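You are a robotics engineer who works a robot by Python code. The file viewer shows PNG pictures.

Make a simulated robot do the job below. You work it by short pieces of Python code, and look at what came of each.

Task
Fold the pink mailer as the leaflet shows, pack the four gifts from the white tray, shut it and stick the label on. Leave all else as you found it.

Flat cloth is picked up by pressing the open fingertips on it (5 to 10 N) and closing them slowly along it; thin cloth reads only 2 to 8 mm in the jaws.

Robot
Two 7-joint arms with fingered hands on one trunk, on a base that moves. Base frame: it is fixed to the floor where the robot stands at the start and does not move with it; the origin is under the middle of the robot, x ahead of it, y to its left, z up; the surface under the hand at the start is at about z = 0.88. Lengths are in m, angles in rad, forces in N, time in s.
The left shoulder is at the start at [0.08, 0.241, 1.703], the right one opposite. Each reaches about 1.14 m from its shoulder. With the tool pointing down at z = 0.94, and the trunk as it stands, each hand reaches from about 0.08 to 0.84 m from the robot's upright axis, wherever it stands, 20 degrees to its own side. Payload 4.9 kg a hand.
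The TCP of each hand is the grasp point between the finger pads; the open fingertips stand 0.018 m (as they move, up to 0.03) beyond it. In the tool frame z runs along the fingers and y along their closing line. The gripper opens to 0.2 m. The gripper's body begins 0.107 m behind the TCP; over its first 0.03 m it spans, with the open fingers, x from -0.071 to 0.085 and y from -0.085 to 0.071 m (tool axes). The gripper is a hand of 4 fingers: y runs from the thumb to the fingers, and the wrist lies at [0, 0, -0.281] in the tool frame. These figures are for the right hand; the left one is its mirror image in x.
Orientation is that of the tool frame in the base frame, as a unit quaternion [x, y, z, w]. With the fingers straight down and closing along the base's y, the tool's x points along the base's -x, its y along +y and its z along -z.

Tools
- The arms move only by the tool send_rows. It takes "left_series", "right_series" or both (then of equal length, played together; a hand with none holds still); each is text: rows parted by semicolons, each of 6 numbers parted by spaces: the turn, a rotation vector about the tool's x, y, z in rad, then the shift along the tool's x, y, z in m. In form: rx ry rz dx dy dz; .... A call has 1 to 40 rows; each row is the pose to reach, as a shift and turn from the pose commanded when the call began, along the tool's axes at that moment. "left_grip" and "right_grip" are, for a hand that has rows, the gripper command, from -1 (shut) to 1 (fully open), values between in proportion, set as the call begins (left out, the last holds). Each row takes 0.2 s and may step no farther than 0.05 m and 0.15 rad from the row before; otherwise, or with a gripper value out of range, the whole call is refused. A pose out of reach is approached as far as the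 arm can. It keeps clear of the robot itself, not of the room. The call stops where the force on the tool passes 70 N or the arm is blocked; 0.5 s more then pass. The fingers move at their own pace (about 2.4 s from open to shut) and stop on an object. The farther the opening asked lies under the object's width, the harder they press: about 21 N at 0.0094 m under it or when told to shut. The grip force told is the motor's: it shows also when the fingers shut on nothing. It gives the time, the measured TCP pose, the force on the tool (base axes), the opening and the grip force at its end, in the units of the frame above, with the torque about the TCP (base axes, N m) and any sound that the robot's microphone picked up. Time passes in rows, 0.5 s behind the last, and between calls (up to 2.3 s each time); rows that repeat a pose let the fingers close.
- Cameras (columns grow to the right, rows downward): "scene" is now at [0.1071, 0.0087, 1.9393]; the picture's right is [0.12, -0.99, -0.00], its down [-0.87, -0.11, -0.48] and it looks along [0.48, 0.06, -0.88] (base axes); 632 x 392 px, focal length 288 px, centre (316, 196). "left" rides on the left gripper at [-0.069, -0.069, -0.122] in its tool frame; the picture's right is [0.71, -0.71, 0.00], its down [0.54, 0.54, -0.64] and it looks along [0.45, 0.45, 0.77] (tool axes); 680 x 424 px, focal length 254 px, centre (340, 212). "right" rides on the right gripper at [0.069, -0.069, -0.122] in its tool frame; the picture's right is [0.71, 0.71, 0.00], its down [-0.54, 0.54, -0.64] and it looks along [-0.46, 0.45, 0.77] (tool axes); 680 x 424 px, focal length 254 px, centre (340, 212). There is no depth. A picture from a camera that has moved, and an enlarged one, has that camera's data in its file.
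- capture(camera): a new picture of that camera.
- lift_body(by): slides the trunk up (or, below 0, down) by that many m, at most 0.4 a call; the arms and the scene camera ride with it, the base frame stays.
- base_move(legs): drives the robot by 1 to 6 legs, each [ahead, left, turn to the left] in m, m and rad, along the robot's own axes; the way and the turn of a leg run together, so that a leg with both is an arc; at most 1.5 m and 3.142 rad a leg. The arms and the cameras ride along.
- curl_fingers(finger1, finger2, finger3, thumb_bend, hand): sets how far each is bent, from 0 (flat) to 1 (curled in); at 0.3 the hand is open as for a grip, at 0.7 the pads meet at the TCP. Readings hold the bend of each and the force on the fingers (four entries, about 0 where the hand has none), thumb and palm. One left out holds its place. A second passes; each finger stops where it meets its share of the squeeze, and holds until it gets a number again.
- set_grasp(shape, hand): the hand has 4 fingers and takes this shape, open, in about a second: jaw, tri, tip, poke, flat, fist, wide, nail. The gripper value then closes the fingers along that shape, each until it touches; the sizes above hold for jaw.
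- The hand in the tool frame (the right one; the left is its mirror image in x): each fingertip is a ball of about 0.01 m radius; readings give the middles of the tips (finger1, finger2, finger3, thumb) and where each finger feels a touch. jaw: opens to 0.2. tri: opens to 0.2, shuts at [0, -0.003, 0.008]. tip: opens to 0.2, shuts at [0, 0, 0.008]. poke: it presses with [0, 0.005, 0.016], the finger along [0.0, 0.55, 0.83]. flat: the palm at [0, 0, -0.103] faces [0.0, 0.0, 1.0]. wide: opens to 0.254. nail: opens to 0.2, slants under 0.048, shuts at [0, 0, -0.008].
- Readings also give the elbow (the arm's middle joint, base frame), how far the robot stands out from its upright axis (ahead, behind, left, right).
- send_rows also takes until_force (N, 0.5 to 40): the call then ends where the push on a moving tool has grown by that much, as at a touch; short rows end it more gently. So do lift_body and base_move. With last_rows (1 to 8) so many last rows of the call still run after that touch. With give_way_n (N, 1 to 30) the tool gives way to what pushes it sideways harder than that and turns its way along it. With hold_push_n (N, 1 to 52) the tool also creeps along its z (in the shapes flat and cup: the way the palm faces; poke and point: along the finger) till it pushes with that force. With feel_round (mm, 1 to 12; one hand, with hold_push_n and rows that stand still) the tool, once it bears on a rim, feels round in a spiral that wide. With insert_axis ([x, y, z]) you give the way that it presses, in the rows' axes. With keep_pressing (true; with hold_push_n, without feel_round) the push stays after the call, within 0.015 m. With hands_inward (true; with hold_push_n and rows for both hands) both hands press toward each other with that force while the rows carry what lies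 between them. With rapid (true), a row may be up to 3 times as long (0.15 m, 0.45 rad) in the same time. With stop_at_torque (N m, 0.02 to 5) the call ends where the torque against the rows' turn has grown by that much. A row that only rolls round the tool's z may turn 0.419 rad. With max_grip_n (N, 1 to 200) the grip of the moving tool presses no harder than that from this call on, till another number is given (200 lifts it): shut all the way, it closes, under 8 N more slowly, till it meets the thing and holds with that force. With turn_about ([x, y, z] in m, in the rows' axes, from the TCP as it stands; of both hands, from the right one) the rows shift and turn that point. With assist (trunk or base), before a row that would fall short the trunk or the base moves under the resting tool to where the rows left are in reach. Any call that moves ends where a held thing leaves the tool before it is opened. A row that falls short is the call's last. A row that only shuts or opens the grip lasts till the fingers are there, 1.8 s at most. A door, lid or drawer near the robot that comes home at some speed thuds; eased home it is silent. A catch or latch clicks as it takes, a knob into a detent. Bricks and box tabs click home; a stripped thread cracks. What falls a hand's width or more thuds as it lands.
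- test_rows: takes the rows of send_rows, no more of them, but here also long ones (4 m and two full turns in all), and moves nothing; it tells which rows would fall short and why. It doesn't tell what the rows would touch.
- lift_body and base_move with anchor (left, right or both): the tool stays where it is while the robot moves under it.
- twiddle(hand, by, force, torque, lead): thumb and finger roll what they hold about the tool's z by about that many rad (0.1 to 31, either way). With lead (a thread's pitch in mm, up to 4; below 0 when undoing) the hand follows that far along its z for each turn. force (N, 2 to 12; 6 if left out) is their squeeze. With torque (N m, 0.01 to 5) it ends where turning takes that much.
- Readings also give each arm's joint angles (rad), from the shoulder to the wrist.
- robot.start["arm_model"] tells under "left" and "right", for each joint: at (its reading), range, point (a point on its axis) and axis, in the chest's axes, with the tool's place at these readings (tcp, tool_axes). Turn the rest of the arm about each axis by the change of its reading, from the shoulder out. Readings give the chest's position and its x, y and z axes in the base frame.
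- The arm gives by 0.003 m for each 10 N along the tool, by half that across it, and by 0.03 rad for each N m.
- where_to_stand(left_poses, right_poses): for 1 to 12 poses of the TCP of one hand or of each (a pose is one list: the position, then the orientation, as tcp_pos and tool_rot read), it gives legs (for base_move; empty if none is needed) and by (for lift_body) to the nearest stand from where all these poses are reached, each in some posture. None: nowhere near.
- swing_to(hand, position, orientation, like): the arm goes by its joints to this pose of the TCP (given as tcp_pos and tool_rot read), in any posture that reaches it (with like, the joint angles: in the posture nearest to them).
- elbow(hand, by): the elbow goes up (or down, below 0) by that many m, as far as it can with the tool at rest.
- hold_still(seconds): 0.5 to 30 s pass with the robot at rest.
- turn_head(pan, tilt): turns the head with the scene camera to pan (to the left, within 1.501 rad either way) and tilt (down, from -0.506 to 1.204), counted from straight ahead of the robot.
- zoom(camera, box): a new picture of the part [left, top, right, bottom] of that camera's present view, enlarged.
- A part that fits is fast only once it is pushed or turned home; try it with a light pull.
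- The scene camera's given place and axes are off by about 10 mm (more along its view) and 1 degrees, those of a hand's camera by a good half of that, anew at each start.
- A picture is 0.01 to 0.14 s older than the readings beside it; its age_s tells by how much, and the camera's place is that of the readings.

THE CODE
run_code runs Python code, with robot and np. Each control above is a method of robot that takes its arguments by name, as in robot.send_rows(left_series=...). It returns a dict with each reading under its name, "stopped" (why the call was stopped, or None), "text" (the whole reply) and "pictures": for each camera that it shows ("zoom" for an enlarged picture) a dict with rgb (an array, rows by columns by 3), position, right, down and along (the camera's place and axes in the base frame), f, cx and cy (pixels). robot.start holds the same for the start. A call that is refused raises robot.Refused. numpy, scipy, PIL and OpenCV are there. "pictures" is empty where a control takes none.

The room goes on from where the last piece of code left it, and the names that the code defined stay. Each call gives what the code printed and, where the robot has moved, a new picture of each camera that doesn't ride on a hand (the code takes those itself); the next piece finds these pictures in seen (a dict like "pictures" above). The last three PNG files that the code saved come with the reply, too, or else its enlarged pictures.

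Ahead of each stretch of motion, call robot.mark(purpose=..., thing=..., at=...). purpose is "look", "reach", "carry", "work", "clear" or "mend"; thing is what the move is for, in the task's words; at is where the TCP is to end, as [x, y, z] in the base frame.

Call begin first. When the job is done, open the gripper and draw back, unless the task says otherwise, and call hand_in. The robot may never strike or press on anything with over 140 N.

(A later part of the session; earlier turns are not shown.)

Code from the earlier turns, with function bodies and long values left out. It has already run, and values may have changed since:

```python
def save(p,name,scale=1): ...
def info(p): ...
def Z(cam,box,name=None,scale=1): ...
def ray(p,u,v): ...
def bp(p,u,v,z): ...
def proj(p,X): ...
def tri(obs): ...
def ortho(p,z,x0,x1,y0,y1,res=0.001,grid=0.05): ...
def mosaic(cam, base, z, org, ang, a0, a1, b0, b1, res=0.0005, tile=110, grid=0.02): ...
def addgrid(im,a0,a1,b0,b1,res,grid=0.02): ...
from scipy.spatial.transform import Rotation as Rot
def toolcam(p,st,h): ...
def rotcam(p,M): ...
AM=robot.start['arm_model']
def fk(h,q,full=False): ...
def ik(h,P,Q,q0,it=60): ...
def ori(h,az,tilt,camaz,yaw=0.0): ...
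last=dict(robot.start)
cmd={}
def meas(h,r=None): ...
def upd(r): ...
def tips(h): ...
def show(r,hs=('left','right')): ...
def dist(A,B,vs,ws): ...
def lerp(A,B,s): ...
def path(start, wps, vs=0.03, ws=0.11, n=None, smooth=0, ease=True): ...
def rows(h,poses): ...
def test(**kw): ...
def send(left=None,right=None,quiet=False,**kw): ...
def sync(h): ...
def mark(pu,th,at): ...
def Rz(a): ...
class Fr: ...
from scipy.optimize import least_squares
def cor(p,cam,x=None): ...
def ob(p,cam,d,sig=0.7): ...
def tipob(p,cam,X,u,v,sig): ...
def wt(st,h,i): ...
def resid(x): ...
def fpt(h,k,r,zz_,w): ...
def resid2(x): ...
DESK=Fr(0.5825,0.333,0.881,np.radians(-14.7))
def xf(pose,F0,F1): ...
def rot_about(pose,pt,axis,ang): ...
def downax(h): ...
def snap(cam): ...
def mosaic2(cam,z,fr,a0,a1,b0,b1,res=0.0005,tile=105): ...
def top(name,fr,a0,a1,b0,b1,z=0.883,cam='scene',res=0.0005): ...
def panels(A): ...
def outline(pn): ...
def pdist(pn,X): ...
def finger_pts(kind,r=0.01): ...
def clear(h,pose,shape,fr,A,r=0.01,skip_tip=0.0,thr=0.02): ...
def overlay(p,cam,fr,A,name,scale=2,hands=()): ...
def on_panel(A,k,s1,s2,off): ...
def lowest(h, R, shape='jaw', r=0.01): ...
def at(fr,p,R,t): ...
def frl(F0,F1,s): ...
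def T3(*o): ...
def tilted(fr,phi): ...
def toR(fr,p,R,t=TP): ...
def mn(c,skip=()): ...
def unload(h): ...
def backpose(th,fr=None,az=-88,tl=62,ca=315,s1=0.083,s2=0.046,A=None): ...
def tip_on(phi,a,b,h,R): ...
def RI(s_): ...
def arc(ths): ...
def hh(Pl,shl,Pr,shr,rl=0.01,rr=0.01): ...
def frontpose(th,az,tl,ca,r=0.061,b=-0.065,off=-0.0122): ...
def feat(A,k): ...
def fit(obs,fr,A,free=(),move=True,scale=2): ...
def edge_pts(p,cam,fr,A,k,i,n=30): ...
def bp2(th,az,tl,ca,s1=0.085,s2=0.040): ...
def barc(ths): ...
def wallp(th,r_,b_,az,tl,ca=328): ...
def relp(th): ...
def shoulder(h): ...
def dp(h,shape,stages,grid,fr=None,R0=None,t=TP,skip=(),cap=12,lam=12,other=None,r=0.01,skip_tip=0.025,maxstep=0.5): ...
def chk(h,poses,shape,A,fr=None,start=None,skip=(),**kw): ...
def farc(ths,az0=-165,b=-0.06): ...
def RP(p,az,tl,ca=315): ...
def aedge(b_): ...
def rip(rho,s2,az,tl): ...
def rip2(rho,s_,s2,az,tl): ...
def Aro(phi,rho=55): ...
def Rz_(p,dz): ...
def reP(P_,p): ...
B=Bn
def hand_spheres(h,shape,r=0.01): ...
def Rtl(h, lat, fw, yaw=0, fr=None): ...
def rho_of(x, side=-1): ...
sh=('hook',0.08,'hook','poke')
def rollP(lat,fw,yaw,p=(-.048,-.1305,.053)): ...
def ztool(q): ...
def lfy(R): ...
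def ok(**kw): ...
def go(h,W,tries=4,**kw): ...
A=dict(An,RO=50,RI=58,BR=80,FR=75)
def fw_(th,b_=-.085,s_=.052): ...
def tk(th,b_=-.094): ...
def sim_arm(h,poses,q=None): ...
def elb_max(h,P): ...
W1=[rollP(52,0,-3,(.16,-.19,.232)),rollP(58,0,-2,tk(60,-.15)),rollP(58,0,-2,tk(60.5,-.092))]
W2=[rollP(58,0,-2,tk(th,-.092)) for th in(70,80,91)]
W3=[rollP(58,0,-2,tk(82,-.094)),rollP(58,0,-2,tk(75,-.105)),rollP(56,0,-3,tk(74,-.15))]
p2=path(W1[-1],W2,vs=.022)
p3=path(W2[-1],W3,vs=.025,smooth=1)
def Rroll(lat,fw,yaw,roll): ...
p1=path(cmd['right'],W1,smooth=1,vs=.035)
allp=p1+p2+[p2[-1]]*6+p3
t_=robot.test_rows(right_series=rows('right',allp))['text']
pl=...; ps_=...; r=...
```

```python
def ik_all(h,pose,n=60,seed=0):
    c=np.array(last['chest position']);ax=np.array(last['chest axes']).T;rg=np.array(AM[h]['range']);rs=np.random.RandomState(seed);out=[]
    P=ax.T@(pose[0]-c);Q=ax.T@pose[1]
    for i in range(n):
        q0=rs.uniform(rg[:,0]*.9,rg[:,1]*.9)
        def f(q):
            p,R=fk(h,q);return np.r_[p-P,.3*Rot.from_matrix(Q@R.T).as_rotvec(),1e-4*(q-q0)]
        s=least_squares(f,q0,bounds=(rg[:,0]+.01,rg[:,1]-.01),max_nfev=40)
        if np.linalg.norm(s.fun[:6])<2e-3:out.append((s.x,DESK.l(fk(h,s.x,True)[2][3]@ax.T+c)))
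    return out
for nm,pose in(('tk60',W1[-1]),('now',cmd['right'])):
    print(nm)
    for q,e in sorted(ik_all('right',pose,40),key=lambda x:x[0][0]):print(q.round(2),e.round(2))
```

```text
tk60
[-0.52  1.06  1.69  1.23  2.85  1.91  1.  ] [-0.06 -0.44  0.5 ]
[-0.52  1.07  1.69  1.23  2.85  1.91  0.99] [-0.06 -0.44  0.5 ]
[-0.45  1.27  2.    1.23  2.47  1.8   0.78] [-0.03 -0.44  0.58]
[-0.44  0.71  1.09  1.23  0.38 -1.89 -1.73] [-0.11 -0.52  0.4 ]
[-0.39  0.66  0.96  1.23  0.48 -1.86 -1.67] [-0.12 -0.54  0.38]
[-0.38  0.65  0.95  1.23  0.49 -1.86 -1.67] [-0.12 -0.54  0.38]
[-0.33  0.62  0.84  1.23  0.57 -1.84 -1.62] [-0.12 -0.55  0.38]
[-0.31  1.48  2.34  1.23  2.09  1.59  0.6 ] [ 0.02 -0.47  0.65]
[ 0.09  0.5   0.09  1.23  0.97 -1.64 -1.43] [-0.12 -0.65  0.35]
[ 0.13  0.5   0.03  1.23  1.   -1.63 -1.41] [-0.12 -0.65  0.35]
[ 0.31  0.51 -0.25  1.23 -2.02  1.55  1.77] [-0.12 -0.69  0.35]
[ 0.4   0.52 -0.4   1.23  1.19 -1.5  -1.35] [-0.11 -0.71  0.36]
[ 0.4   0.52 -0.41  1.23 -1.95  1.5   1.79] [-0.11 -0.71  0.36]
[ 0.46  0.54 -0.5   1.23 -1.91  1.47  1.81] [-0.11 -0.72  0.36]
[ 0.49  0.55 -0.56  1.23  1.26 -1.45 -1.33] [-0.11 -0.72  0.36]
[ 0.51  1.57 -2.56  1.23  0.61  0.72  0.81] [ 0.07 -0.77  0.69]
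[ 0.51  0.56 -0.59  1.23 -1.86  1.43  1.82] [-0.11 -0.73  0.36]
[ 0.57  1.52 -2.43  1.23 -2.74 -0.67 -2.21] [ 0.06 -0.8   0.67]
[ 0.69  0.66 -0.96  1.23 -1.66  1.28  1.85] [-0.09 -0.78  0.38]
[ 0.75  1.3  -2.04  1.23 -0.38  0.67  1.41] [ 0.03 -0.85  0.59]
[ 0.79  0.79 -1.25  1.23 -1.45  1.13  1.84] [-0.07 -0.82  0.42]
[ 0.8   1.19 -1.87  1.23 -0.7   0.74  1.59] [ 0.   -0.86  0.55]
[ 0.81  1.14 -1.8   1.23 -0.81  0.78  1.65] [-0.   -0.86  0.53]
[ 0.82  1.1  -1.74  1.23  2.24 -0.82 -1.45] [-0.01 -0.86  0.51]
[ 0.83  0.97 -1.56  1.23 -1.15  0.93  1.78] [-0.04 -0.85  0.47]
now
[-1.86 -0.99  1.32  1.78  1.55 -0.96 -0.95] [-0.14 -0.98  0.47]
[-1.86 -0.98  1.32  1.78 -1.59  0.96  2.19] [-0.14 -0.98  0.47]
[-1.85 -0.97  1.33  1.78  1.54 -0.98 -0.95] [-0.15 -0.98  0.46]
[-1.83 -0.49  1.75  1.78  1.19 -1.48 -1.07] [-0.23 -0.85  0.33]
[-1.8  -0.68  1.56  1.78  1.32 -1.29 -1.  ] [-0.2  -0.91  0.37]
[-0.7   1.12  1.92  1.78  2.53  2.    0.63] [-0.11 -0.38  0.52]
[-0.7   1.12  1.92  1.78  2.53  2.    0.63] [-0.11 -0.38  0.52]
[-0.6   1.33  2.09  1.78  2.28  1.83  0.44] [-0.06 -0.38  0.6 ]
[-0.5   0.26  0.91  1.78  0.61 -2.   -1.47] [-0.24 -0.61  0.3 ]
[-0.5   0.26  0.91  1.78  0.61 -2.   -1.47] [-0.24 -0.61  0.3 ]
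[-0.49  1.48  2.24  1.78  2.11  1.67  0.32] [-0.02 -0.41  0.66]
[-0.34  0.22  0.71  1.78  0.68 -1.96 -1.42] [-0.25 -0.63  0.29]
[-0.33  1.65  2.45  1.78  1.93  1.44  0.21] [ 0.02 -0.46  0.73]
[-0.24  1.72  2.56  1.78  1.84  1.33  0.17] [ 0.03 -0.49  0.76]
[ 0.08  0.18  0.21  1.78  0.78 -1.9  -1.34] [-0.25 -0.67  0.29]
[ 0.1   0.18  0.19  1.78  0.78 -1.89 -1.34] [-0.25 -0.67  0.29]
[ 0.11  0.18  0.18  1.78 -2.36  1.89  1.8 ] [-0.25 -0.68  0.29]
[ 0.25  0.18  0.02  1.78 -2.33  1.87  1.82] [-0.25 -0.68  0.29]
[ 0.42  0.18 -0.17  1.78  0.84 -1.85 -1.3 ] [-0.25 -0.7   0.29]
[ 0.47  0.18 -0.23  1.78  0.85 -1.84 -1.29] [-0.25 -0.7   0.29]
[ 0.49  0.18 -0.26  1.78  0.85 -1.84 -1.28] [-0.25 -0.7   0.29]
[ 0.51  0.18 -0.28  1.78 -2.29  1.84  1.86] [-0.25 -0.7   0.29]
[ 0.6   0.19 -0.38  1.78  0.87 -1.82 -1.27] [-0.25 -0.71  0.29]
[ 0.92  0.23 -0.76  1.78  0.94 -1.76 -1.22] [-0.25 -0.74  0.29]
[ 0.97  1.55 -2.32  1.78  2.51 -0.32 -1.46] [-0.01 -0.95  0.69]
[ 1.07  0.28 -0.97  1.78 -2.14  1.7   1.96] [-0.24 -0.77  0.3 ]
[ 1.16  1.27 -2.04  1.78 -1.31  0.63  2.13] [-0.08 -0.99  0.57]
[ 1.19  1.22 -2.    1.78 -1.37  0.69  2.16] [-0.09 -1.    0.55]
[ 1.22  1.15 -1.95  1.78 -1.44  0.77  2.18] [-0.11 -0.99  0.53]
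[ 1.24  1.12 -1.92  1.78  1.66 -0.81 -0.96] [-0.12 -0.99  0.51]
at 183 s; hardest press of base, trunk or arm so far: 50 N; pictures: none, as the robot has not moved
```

```python
def fkw(h,q):
    c=np.array(last['chest position']);ax=np.array(last['chest axes']).T
    p,R,pts,_=fk(h,q,True);return (c+ax@p,ax@R),pts@ax.T+c
def ik_near(h,pose,q0,w=None):
    c=np.array(last['chest position']);ax=np.array(last['chest axes']).T;rg=np.array(AM[h]['range'])
    P=ax.T@(pose[0]-c);Q=ax.T@pose[1];q0=np.array(q0,float);w=np.ones(7) if w is None else np.array(w)
    def f(q):
        p,R=fk(h,q);return np.r_[p-P,.3*Rot.from_matrix(Q@R.T).as_rotvec(),2e-3*w*(q-q0)]
    s=least_squares(f,np.clip(q0,rg[:,0]+.02,rg[:,1]-.02),bounds=(rg[:,0]+.01,rg[:,1]-.01));return s.x,np.linalg.norm(s.fun[:6])
def swing_sim(h,q1,shape,A,n=12,verbose=True):
    q0=np.array(last[h+'_joint angles']);worst=[]
    for s_ in np.linspace(0,1,n):
        P,pts=fkw(h,q0+s_*(q1-q0));c=clear(h,P,shape,B,A,thr=.06);worst.append(min([(v,k) for k,v in c.items()]+[(60,'')]))
        if verbose:print(round(s_,2),B.l(P[0]).round(3),(B.R.T@P[1][:,2]).round(2),DESK.l(pts[3]).round(2),c)
    return min(worst)
for nm,pose in(('here',cmd['right']),('W1a',W1[0])):
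    for like in([.25,.18,.02,1.78,.8,-1.87,-1.32],[-.3,.25,.7,1.78,.7,-1.9,-1.4],[.9,.25,-.75,1.78,.9,-1.76,-1.2]):
        q1,e=ik_near('right',pose,like);print(nm,q1.round(2),round(e,4),swing_sim('right',q1,sh,A,verbose=False))
q1,e=ik_near('right',cmd['right'],[.25,.18,.02,1.78,.8,-1.87,-1.32]);swing_sim('right',q1,sh,A)
```

```text
here [ 0.25  0.18  0.02  1.78  0.81 -1.87 -1.32] 0.0 (-12, 'RI')
here [-0.32  0.22  0.68  1.78  0.68 -1.96 -1.41] 0.0 (-12, 'RI')
here [ 0.9   0.23 -0.74  1.78  0.94 -1.76 -1.22] 0.0 (-12, 'RI')
W1a [ 0.24  0.36  0.05  1.53  0.93 -1.83 -1.36] 0.0 (-14, 'RI')
W1a [-0.2   0.42  0.67  1.53  0.69 -1.98 -1.51] 0.0 (-12, 'DR')
W1a [ 0.77  0.42 -0.67  1.54  1.16 -1.64 -1.25] 0.0 (-17, 'RI')
0.0 [ 0.076 -0.207  0.207] [ 0.05  0.69 -0.72] [-0.18 -0.95  0.41] {'DR': 47, 'shelf': 55}
0.09 [ 0.016 -0.236  0.143] [-0.    0.68 -0.74] [-0.25 -0.95  0.38] {'RI': 47}
0.18 [-0.041 -0.24   0.098] [-0.05  0.68 -0.73] [-0.3  -0.93  0.35] {'RO': 59, 'RI': 22}
0.27 [-0.087 -0.224  0.071] [-0.09  0.7  -0.7 ] [-0.35 -0.9   0.33] {'F': 58, 'FR': 37, 'RO': 38, 'RI': -1, 'desk': 58, 'tray': 58}
0.36 [-0.116 -0.196  0.059] [-0.12  0.73 -0.67] [-0.38 -0.86  0.31] {'F': 26, 'FR': 25, 'RO': 33, 'RI': 5, 'desk': 53}
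0.45 [-0.126 -0.163  0.061] [-0.13  0.76 -0.64] [-0.4  -0.82  0.29] {'F': 25, 'FR': 30, 'RO': 13, 'RI': 12, 'desk': 52}
0.55 [-0.117 -0.134  0.073] [-0.13  0.78 -0.61] [-0.4  -0.77  0.28] {'F': 9, 'FR': 9, 'BR': 59, 'RO': 0, 'RI': -12}
0.64 [-0.091 -0.114  0.094] [-0.11  0.8  -0.59] [-0.39 -0.73  0.28] {'F': 4, 'FR': 4, 'BR': 36, 'RO': 24, 'RI': -12}
0.73 [-0.053 -0.109  0.119] [-0.08  0.8  -0.6 ] [-0.36 -0.7   0.27] {'F': 48, 'FR': 23, 'BR': 38, 'DR': 37, 'RO': 46, 'RI': -12}
0.82 [-0.008 -0.121  0.148] [-0.05  0.78 -0.62] [-0.33 -0.68  0.28] {'FR': 58, 'DR': 11, 'RI': -7}
0.91 [ 0.038 -0.153  0.177] [-0.    0.75 -0.66] [-0.29 -0.68  0.28] {'DR': 19, 'RI': 19}
1.0 [ 0.08  -0.203  0.206] [ 0.05  0.69 -0.72] [-0.25 -0.68  0.29] {'DR': 41, 'shelf': 55}
at 183 s; hardest press of base, trunk or arm so far: 50 N; pictures: none, as the robot has not moved
```

```python
Wf=[rollP(31,8,-5,(.02,-.19,.19)),rollP(20,17,-8,(-.065,-.165,.178)),rollP(16,24,-10,(-.122,-.115,.135)),rollP(16,25,-10,(-.126,-.085,.075)),rollP(16,25,-10,fw_(68,-.08,.056))]
Wg=[rollP(16,25,-10,fw_(th,-.08,.056)) for th in(80,91)]
pf=path(cmd['right'],Wf,smooth=1,vs=.032);pg=path(Wf[-1],Wg,vs=.01)
chk('right',pf,sh,A);print([elb_max('right',p_) for p_ in pf])
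for th,p_ in zip((80,91),Wg):print(th,clear('right',p_,sh,B,dict(A,F=th),thr=.03),hh(meas('left'),'jaw',p_,sh))
print(len(pf),len(pg),robot.test_rows(right_series=rows('right',pf+pg))['text'][:300])
```

```text
right 30 30 30 30 30 30 15RI 13RI 23RI 28RI 12F 2F -6F
[np.float64(1.001), np.float64(1.005), np.float64(1.006), np.float64(1.002), np.float64(0.994), np.float64(0.98), np.float64(0.96), np.float64(0.938), np.float64(0.917), np.float64(0.9), np.float64(0.887), np.float64(0.878), np.float64(0.872)]
80 {'F': -8, 'FR': 14, 'RI': 20} 54
91 {'F': -5, 'FR': 17, 'RI': 21} 46
13 4 every row is in reach
right fingertips at the last pose, as now bent (base frame): [[0.397, -0.032, 0.962], [0.465, 0.039, 0.956], [0.456, -0.053, 0.991], [0.449, -0.037, 0.937]]
at 183 s; hardest press of base, trunk or arm so far: 50 N; pictures: scene
```

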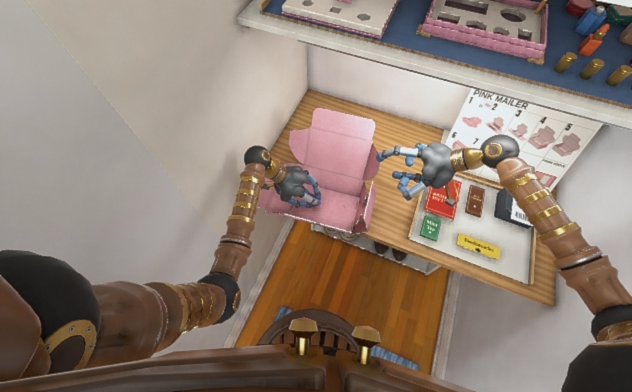

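```python
Wf=[rollP(31,8,-4,(.02,-.19,.193)),rollP(20,17,-3,(-.065,-.165,.183)),rollP(16,24,2,(-.122,-.115,.138)),rollP(16,25,3,(-.126,-.088,.078)),rollP(16,25,3,fw_(68,-.082,.054))]
Wg=[rollP(16,25,3,fw_(th,-.082,.054)) for th in(80,92)]
pf=path(cmd['right'],Wf,smooth=1,vs=.032);pg=path(Wf[-1],Wg,vs=.008)
chk('right',pf,sh,A);print(max(elb_max('right',p_) for p_ in pf))
for th,p_ in zip((80,92),Wg):print(th,clear('right',p_,sh,B,dict(A,F=th),thr=.03),hh(meas('left'),'jaw',p_,sh))
back=[rollP(16,25,3,fw_(th,-.082,.054)) for th in(86,80,73)]
allp=pf+pg+[pg[-1]]*6+back
t_=ok(right=allp);assert 'every' in t_
mark('mend','pink mailer: stand the front wall upright',Wg[-1][0])
r=send(right=allp)
print(DESK.l(np.array(last['right_elbow'])).round(3),r['left_force'],B.l(tips('right')).round(4))
ps_=Z('scene',[260,100,430,260]);overlay(ps_,'scene',B,dict(A,F=80),'o3.png')
pl=snap('left');overlay(pl,'left',B,dict(A,F=80),'o2.png')
```

```text
right 30 30 30 30 30 30 19RI 17RI 25RI 30 12F 7F 4F
1.006
80 {'F': -1, 'FR': 7, 'RI': 28} 70
92 {'F': -1, 'FR': 11, 'RI': 24} 61
t 189.3 stopped: None
  | right joints allow a turn about the tool's z of: [4.189, -2.793]
  | hardest press of base, trunk or arm so far: 50 N
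  | stops so far: 2
  right tcp [0.4283, -0.0376, 0.9363] F [0.1, -0.1, 0.5] M [-0.01, -0.01, 0.03] w 0.0423 ff [0.0, 0.1, 0.0, 0.1, 0.1, 0.1] q [-1.541, -0.557, 0.634, 2.07, 0.052, -1.162, -0.471] elb [0.0742, -0.4438, 1.2038] dcmd [-0.9 -2.9 -0.6]
[-0.295 -0.88   0.323] [-2.5, 0.5, 29.5] [[-0.1535 -0.1003  0.0725]
 [-0.1175 -0.0086  0.067 ]
 [-0.0911 -0.097   0.1012]
 [-0.1044 -0.0848  0.0479]]
at 189 s; hardest press of base, trunk or arm so far: 50 N; pictures: scene, o3.png, o2.png
```

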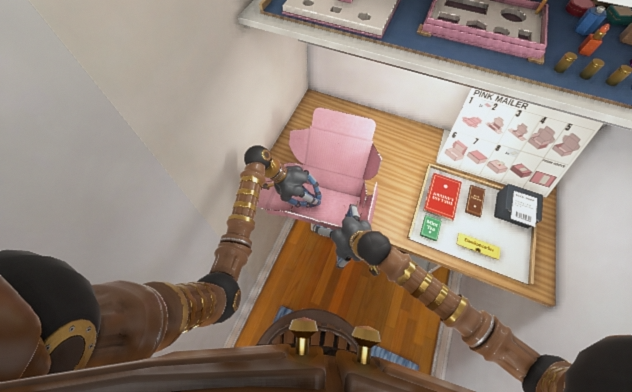

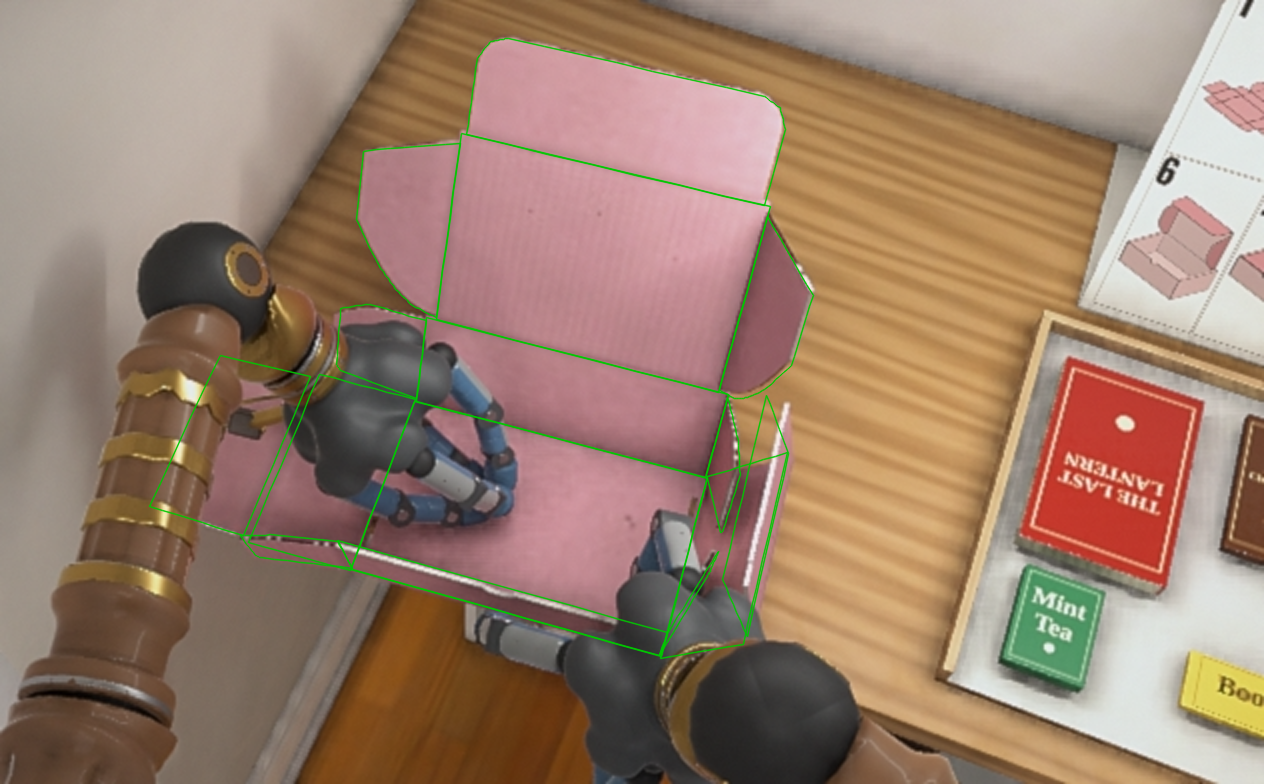

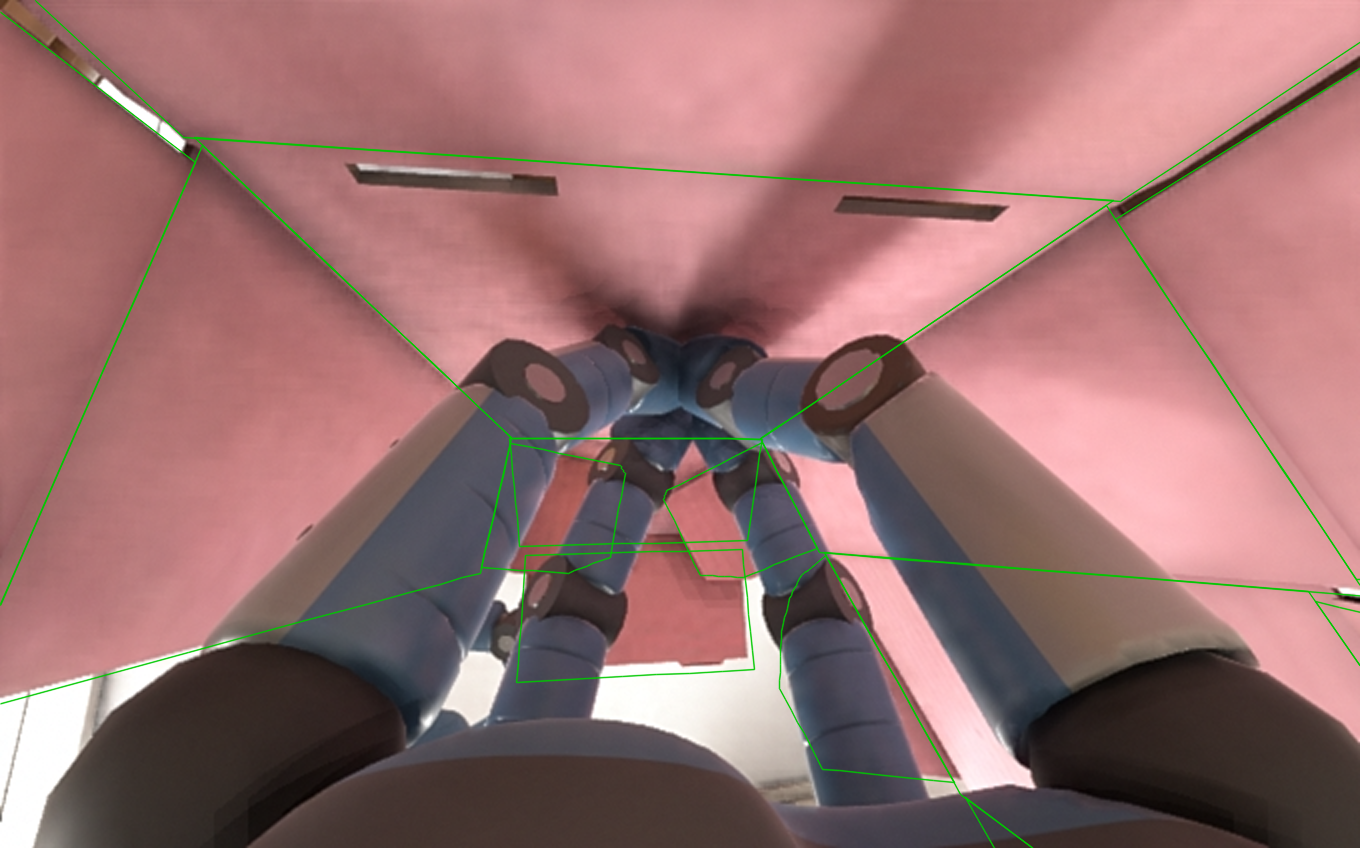

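```python
A.update(F=79,RO=48,RI=58)
Wa=[rollP(16,25,3,(-.118,-.09,.09)),rollP(18,22,0,(-.11,-.12,.15)),rollP(28,12,-3,(-.03,-.17,.19)),rollP(42,3,-4,(.07,-.19,.21))]+W1
pa_=path(cmd['right'],Wa,smooth=1,vs=.04)
chk('right',pa_,sh,A);print([float(elb_max('right',p_)) for p_ in pa_])
print(len(pa_),robot.test_rows(right_series=rows('right',pa_+p2))['text'][:300])
for q,e in sorted(ik_all('right',cmd['right'],30),key=lambda x:x[0][0]):
    if q[5]<0:print(q.round(2),e.round(3))
```

```text
right 5F 7F 23F 24RI 17RI 21RI 30 30 30 30 29DR 30 24T 14T 12T 13T
[0.904, 0.916, 0.933, 0.955, 0.978, 0.996, 1.005, 1.007, 1.002, 0.991, 0.975, 0.952, 0.921, 0.891, 0.871, 0.86]
16 every row is in reach
right fingertips at the last pose, as now bent (base frame): [[0.581, -0.108, 1.173], [0.631, -0.035, 1.217], [0.649, -0.122, 1.173], [0.623, -0.077, 1.15]]
[-1.86  0.96  2.4   2.06 -0.1  -1.11 -2.32] [-0.529 -0.374  0.441]
[-1.86 -0.69  0.74  2.06  0.08 -1.15 -0.21] [-0.211 -0.895  0.359]
[-1.83  0.98  2.41  2.06 -0.1  -1.11 -2.36] [-0.524 -0.365  0.448]
[-1.16 -0.43  0.45  2.06  0.03 -1.18 -0.73] [-0.376 -0.84   0.301]
[-0.91 -0.39  0.29  2.06  0.02 -1.18 -0.86] [-0.413 -0.814  0.294]
[-0.85 -0.39  0.25  2.06  0.02 -1.18 -0.88] [-0.42  -0.808  0.293]
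[-0.24 -0.38 -0.17  2.06 -0.01 -1.18 -1.14] [-0.486 -0.74   0.292]
[-0.13 -0.38 -0.24  2.06 -0.01 -1.18 -1.19] [-0.496 -0.726  0.293]
[-0.08 -0.39 -0.27  2.06 -0.02 -1.18 -1.21] [-0.501 -0.719  0.294]
[ 0.09 -0.41 -0.38  2.06 -0.02 -1.18 -1.29] [-0.516 -0.695  0.297]
[ 0.14 -0.42 -0.41  2.06 -0.03 -1.18 -1.32] [-0.52  -0.687  0.299]
[ 0.5  -0.51 -0.61  2.06 -0.05 -1.17 -1.53] [-0.55  -0.618  0.316]
[ 0.63 -0.56 -0.66  2.06 -0.06 -1.17 -1.63] [-0.558 -0.587  0.326]
[ 0.79 -0.63 -0.72  2.06 -0.07 -1.16 -1.76] [-0.565 -0.542  0.344]
[ 0.88 -0.68 -0.74  2.06 -0.07 -1.15 -1.85] [-0.566 -0.513  0.357]
[ 0.89 -0.69 -0.74  2.06 -0.08 -1.15 -1.86] [-0.566 -0.511  0.358]
[ 1.03 -0.78 -0.76  2.06 -0.09 -1.14 -2.01] [-0.562 -0.461  0.383]
at 189 s; hardest press of base, trunk or arm so far: 50 N; pictures: scene
```

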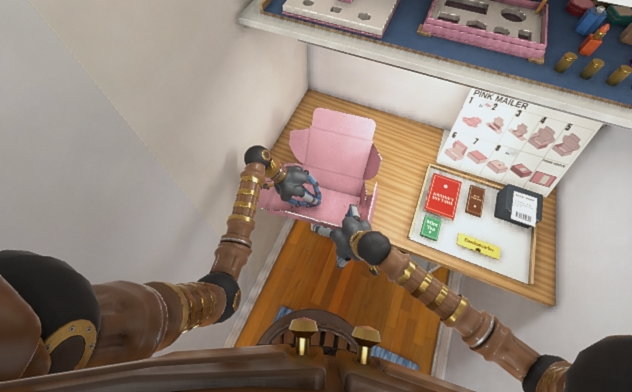

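```python
Wa=[rollP(16,25,3,(-.122,-.09,.09)),rollP(18,22,0,(-.112,-.12,.155)),rollP(28,12,-3,(-.03,-.17,.195)),rollP(42,3,-4,(.07,-.192,.212))]+W1
pa_=path(cmd['right'],Wa,smooth=1,vs=.037)
allp=pa_+p2+[p2[-1]]*6+p3
print(len(allp));t_=ok(right=allp);print(t_);assert 'every' in t_
mark('mend','pink mailer: stand the back wall upright',W2[-1][0])
r=send(right=allp)
print(DESK.l(np.array(last['right_elbow'])).round(3),r['left_force'])
ps_=Z('scene',[260,100,430,260]);overlay(ps_,'scene',B,dict(A,B=79),'o3.png')
pl=snap('left');overlay(pl,'left',B,dict(A,B=79),'o2.png')
```

```text
38
every row is in reach
t 201.6 stopped: None
  | right joints allow a turn about the tool's z of: [4.363, -1.745]
  | hardest press of base, trunk or arm so far: 50 N
  | stops so far: 2
  right tcp [0.69, -0.1523, 1.1349] F [0.0, -0.3, -0.4] M [0.01, 0.0, -0.02] w 0.0424 ff [0.1, 0.1, 0.1, 0.1, 0.0, 0.0] q [0.309, 0.367, -0.082, 1.529, 1.035, -1.752, -1.302] elb [0.2425, -0.2919, 1.1997] dcmd [-0.  -2.5 -3.4]
[-0.17  -0.691  0.319] [-2.6, 0.6, 30.6]
at 202 s; hardest press of base, trunk or arm so far: 50 N; pictures: scene, o3.png, o2.png
```

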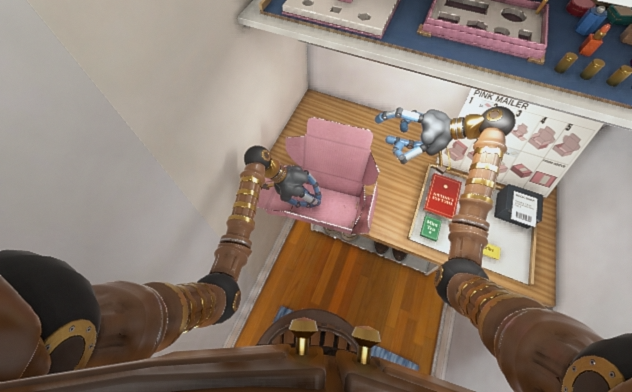

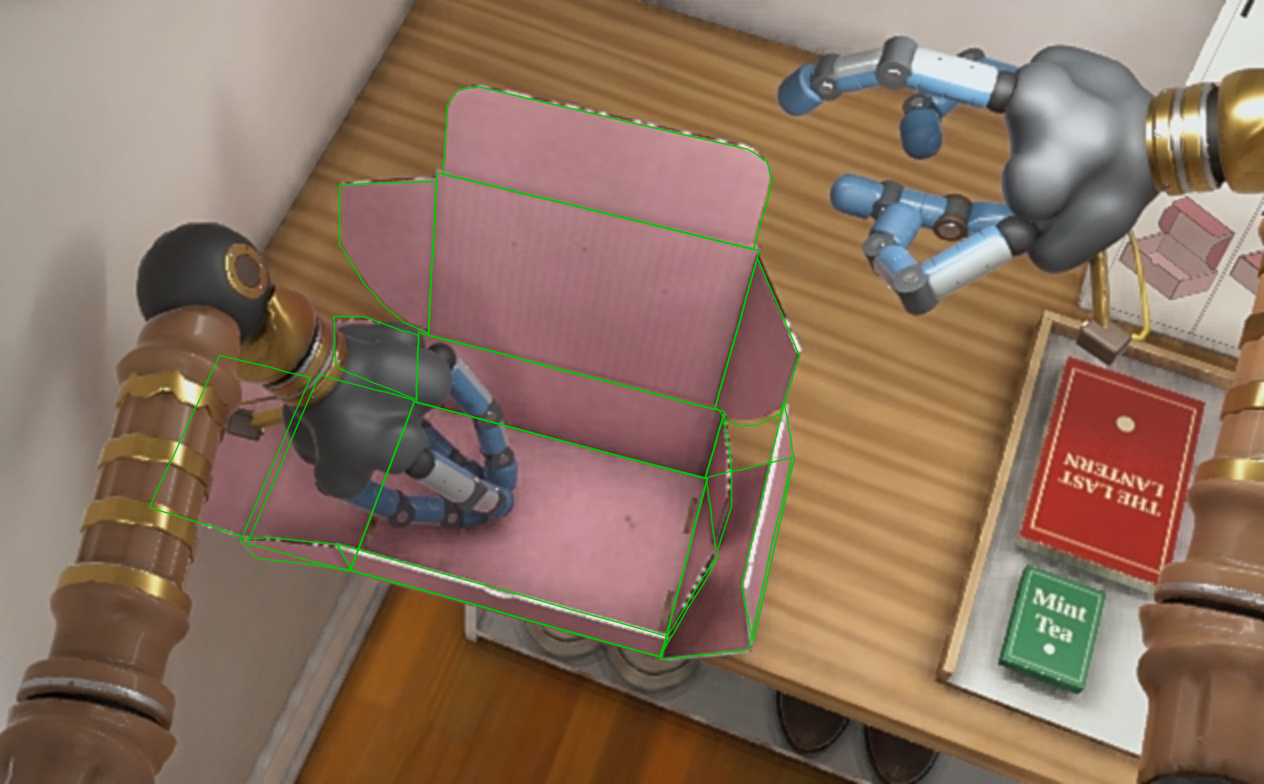

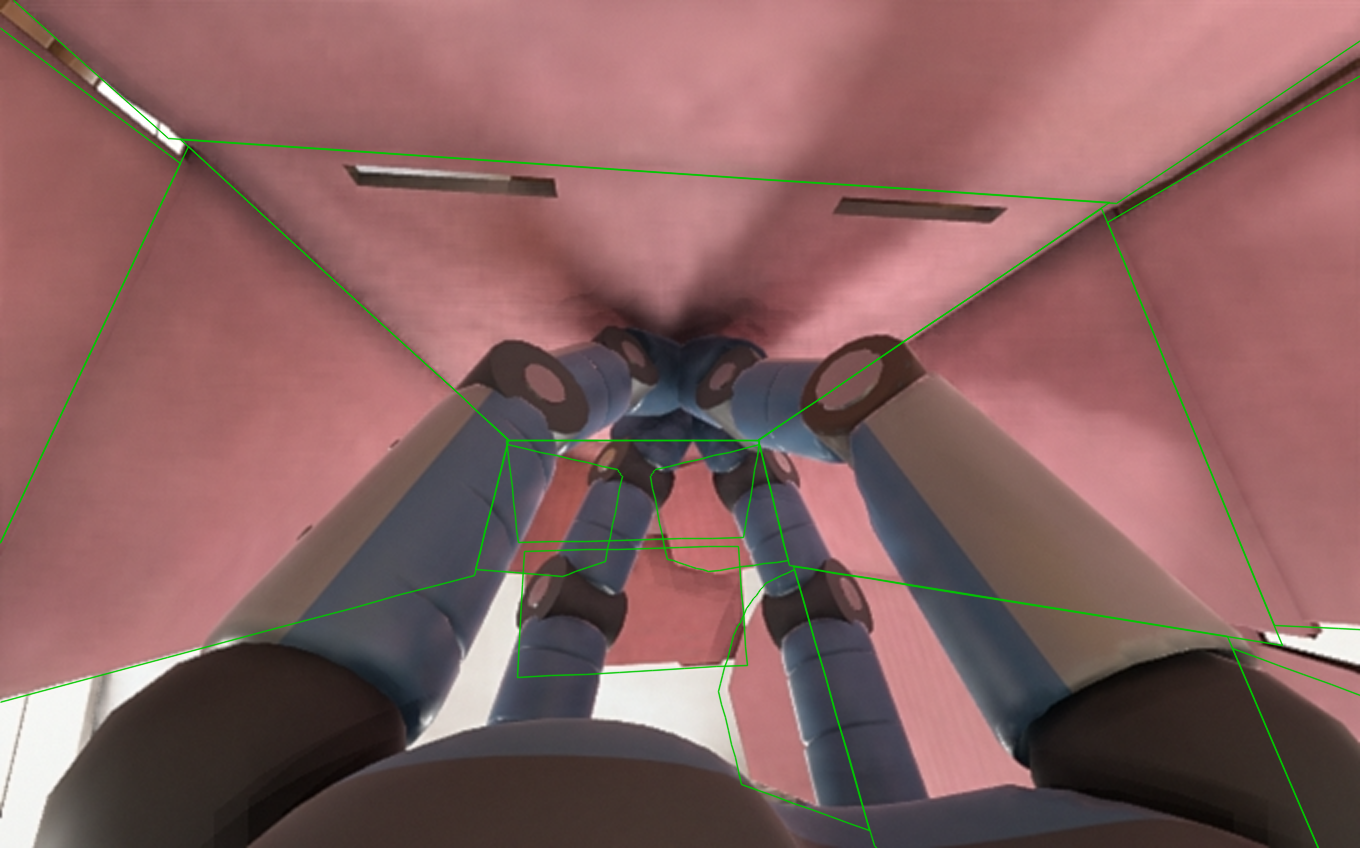

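```python
A.update(B=78.5)
Wd=[rollP(54,0,-3,(.10,-.205,.215)),rollP(50,4,-4,(.02,-.235,.13)),rollP(50,7,-5,(-.04,-.232,.062)),rollP(50,8,-5,(-.045,-.205,.047))]
We=[rollP(51,8,-6,(-.047,-.17,.048)),rollP(52,9,-8,(-.048,-.145,.051)),rollP(50,10,-9,(-.049,-.133,.053))]
pd_=path(cmd['right'],Wd,smooth=1,vs=.034);pe_=path(Wd[-1],We,vs=.009)
chk('right',pd_,sh,A);print([float(elb_max('right',p_)) for p_ in pd_+pe_])
print(clear('right',We[-1],sh,B,dict(A,RO=90,RI=65,B=82,DR=65),thr=.03))
Wr=[rollP(40,13,-11,(-.049,-.133,.053)),rollP(30,16,-12,(-.049,-.133,.052)),rollP(20,19,-12,(-.049,-.133,.048)),rollP(10,21,-10,(-.049,-.133,.046))]
for p_ in Wr:
    x=B.l(p_[0]+p_[1]@np.array([0,.08,.008]));print(x.round(3),rho_of(x),clear('right',p_,sh,B,dict(A,RO=90,RI=rho_of(x)[0],B=84,F=84,DR=65,FR=92,BR=92),thr=.03))
print(len(pd_),len(pe_),ok(right=pd_+pe_+Wr))
```

```text
right 19T 17T 23T 30 30 20DR 21DR 30 20RI 9RI -7RI -13RI
[0.955, 0.97, 0.986, 0.999, 1.009, 1.016, 1.022, 1.026, 1.028, 1.026, 1.02, 1.013, 1.011, 1.008, 1.005, 1.001, 0.998, 0.995, 0.992, 0.989, 0.986, 0.985]
{'F': 28, 'FR': -8, 'RO': 1, 'RI': -2}
[-0.049 -0.071  0.103] (np.float64(83.0), np.float64(0.046)) {'F': 24, 'FR': 4, 'RO': 1, 'RI': 0}
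[-0.045 -0.063  0.09 ] (np.float64(98.0), np.float64(0.05)) {'F': 19, 'FR': 4, 'RO': 1, 'RI': 1}
[-0.042 -0.058  0.074] (np.float64(113.0), np.float64(0.056)) {'F': 12, 'FR': 4, 'DR': 25, 'RO': 1, 'RI': 0}
[-0.04  -0.055  0.059] (np.float64(124.0), np.float64(0.063)) {'F': 7, 'FR': 4, 'DR': 15, 'RO': 1, 'RI': 0}
12 10 every row is in reach
at 202 s; hardest press of base, trunk or arm so far: 50 N; pictures: scene
```

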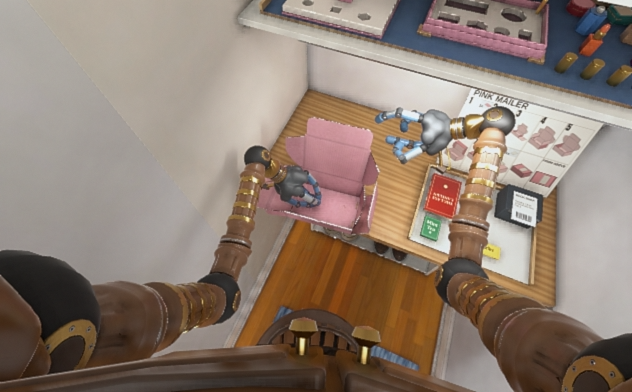

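```python
Wd=[rollP(54,0,-3,(.10,-.205,.215)),rollP(50,4,-4,(.02,-.235,.135)),rollP(50,7,-5,(-.035,-.24,.075)),rollP(50,8,-5,(-.045,-.232,.050))]
pd_=path(cmd['right'],Wd,smooth=1,vs=.034);pe_=path(Wd[-1],We,vs=.0095)
chk('right',pd_,sh,A);print(max(float(elb_max('right',p_)) for p_ in pd_+pe_),len(pd_),len(pe_))
t_=ok(right=pd_+pe_);assert 'every' in t_
mark('work','pink mailer: raise the right side wall',We[-1][0])
r=send(right=pd_+pe_)
print(DESK.l(np.array(last['right_elbow'])).round(3),r['left_force'],B.l(tips('right')).round(4))
AA=dict(A,RO=90,RI=65,BR=92,FR=92)
pa=Z('scene',[320,160,400,240]);overlay(pa,'scene',B,AA,'o1.png')
pb=Z('left',[230,200,430,380]);overlay(pb,'left',B,AA,'o2.png')
```

```text
right 18T 17T 24T 30 29DR 22DR 26DR 30 21RI 13RI 5RI
1.031 11 12
t 206.7 stopped: None
  | right joints allow a turn about the tool's z of: [5.236, -1.396]
  | hardest press of base, trunk or arm so far: 50 N
  | stops so far: 2
  right tcp [0.4768, -0.1019, 0.9405] F [0.9, -1.7, 0.5] M [0.1, -0.02, -0.01] w 0.0424 ff [0.1, 1.3, 0.0, 0.1, 0.9, 0.0] q [0.38, -0.276, -0.14, 1.836, 0.84, -1.398, -1.665] elb [-0.021, -0.1983, 1.1622] dcmd [ 0.9 -4.5 -0.1]
[-0.449 -0.667  0.281] [-2.8, 0.5, 30.7] [[-0.0916 -0.1663  0.0759]
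 [-0.0498 -0.0837  0.1136]
 [-0.0246 -0.1763  0.088 ]
 [-0.0473 -0.138   0.054 ]]
at 207 s; hardest press of base, trunk or arm so far: 50 N; pictures: scene, o1.png, o2.png
```

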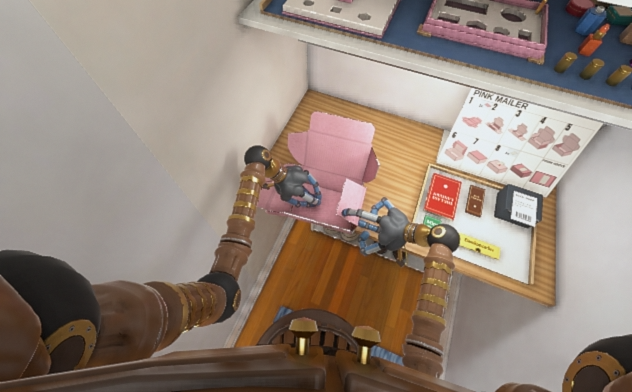

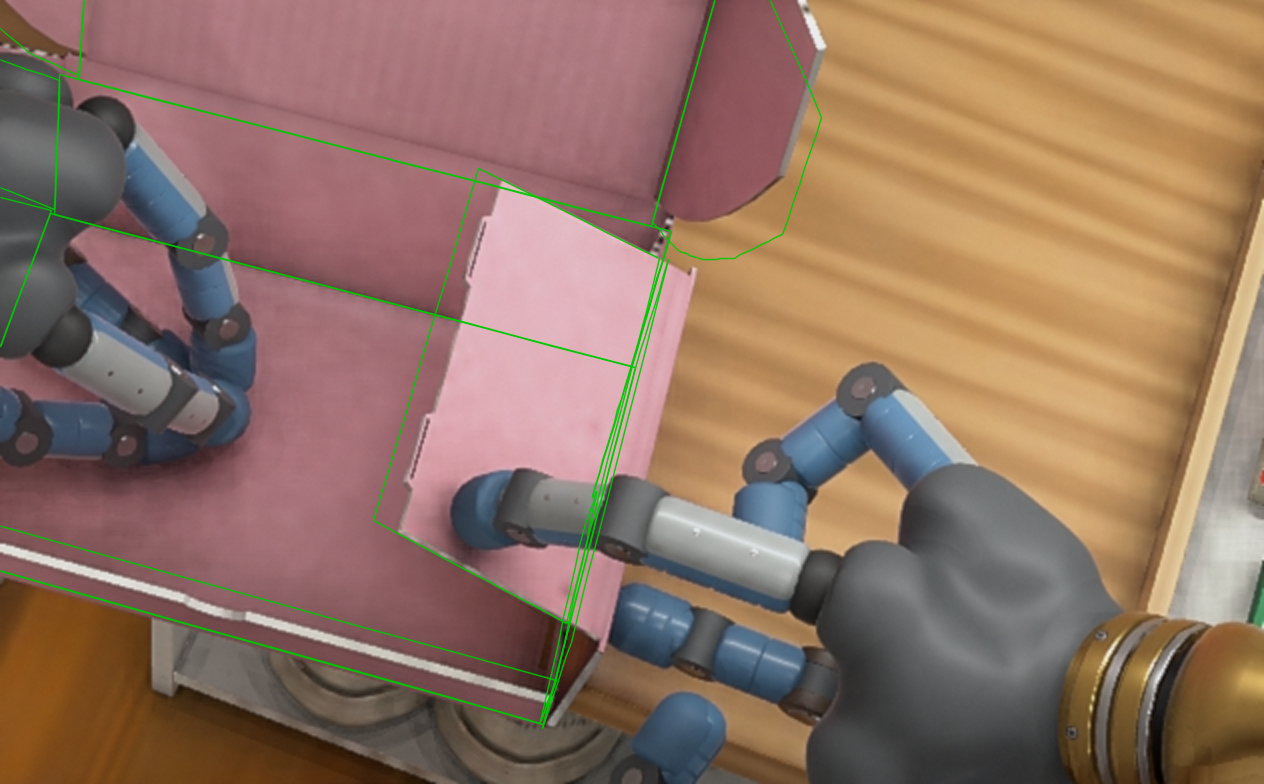

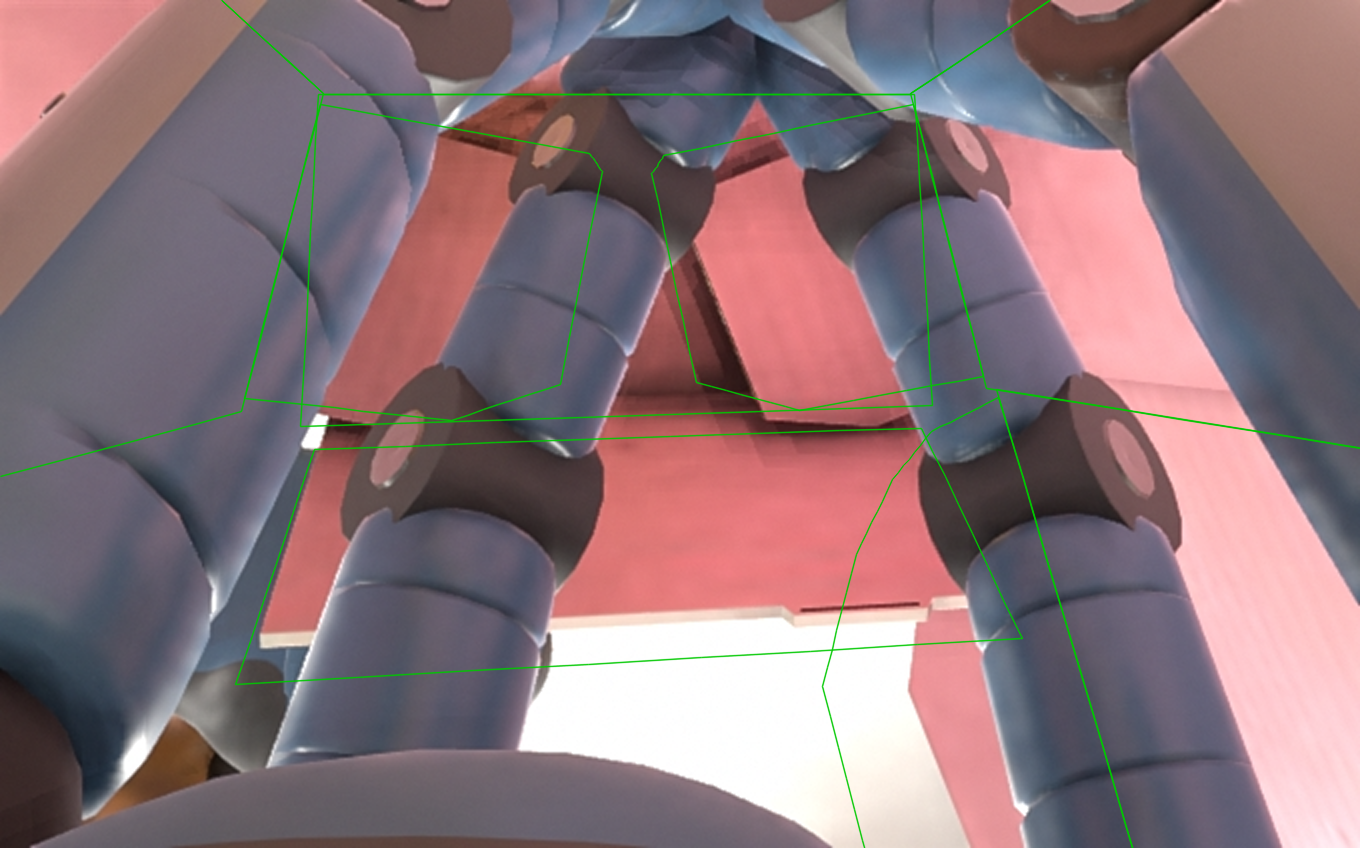

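```python
obs=[(pa,'scene',{('RI',1):(400,530),('RI',2):(502,182),('RO',1):(602,648),('RO',2):(694,270),('F',1):(547,700),('B',1):(669,217),('DR',4):(783,176),('DR',5):(823,47)}),
(pb,'left',{('BR',3):(766,418),('BR',4):(880,427)})]
Bn,An=fit(obs,B,dict(A,RI=75,RO=83,BR=90),free=('B','F','RO','RI','BR','DR'),move=False)
overlay(pa,'scene',Bn,An,'o1.png');overlay(pb,'left',Bn,An,'o2.png')
pr=snap('right');overlay(pr,'right',B,An,'o3.png')
```

```text
fit [ 0.0432 -0.3002  0.0015] yaw 5.6 {'B': 70.1, 'F': 73.8, 'RO': 82.7, 'RI': 75.0, 'BR': 109.6, 'DR': 58.1} rms 1.48
at 207 s; hardest press of base, trunk or arm so far: 50 N; pictures: o1.png, o2.png, o3.png
```

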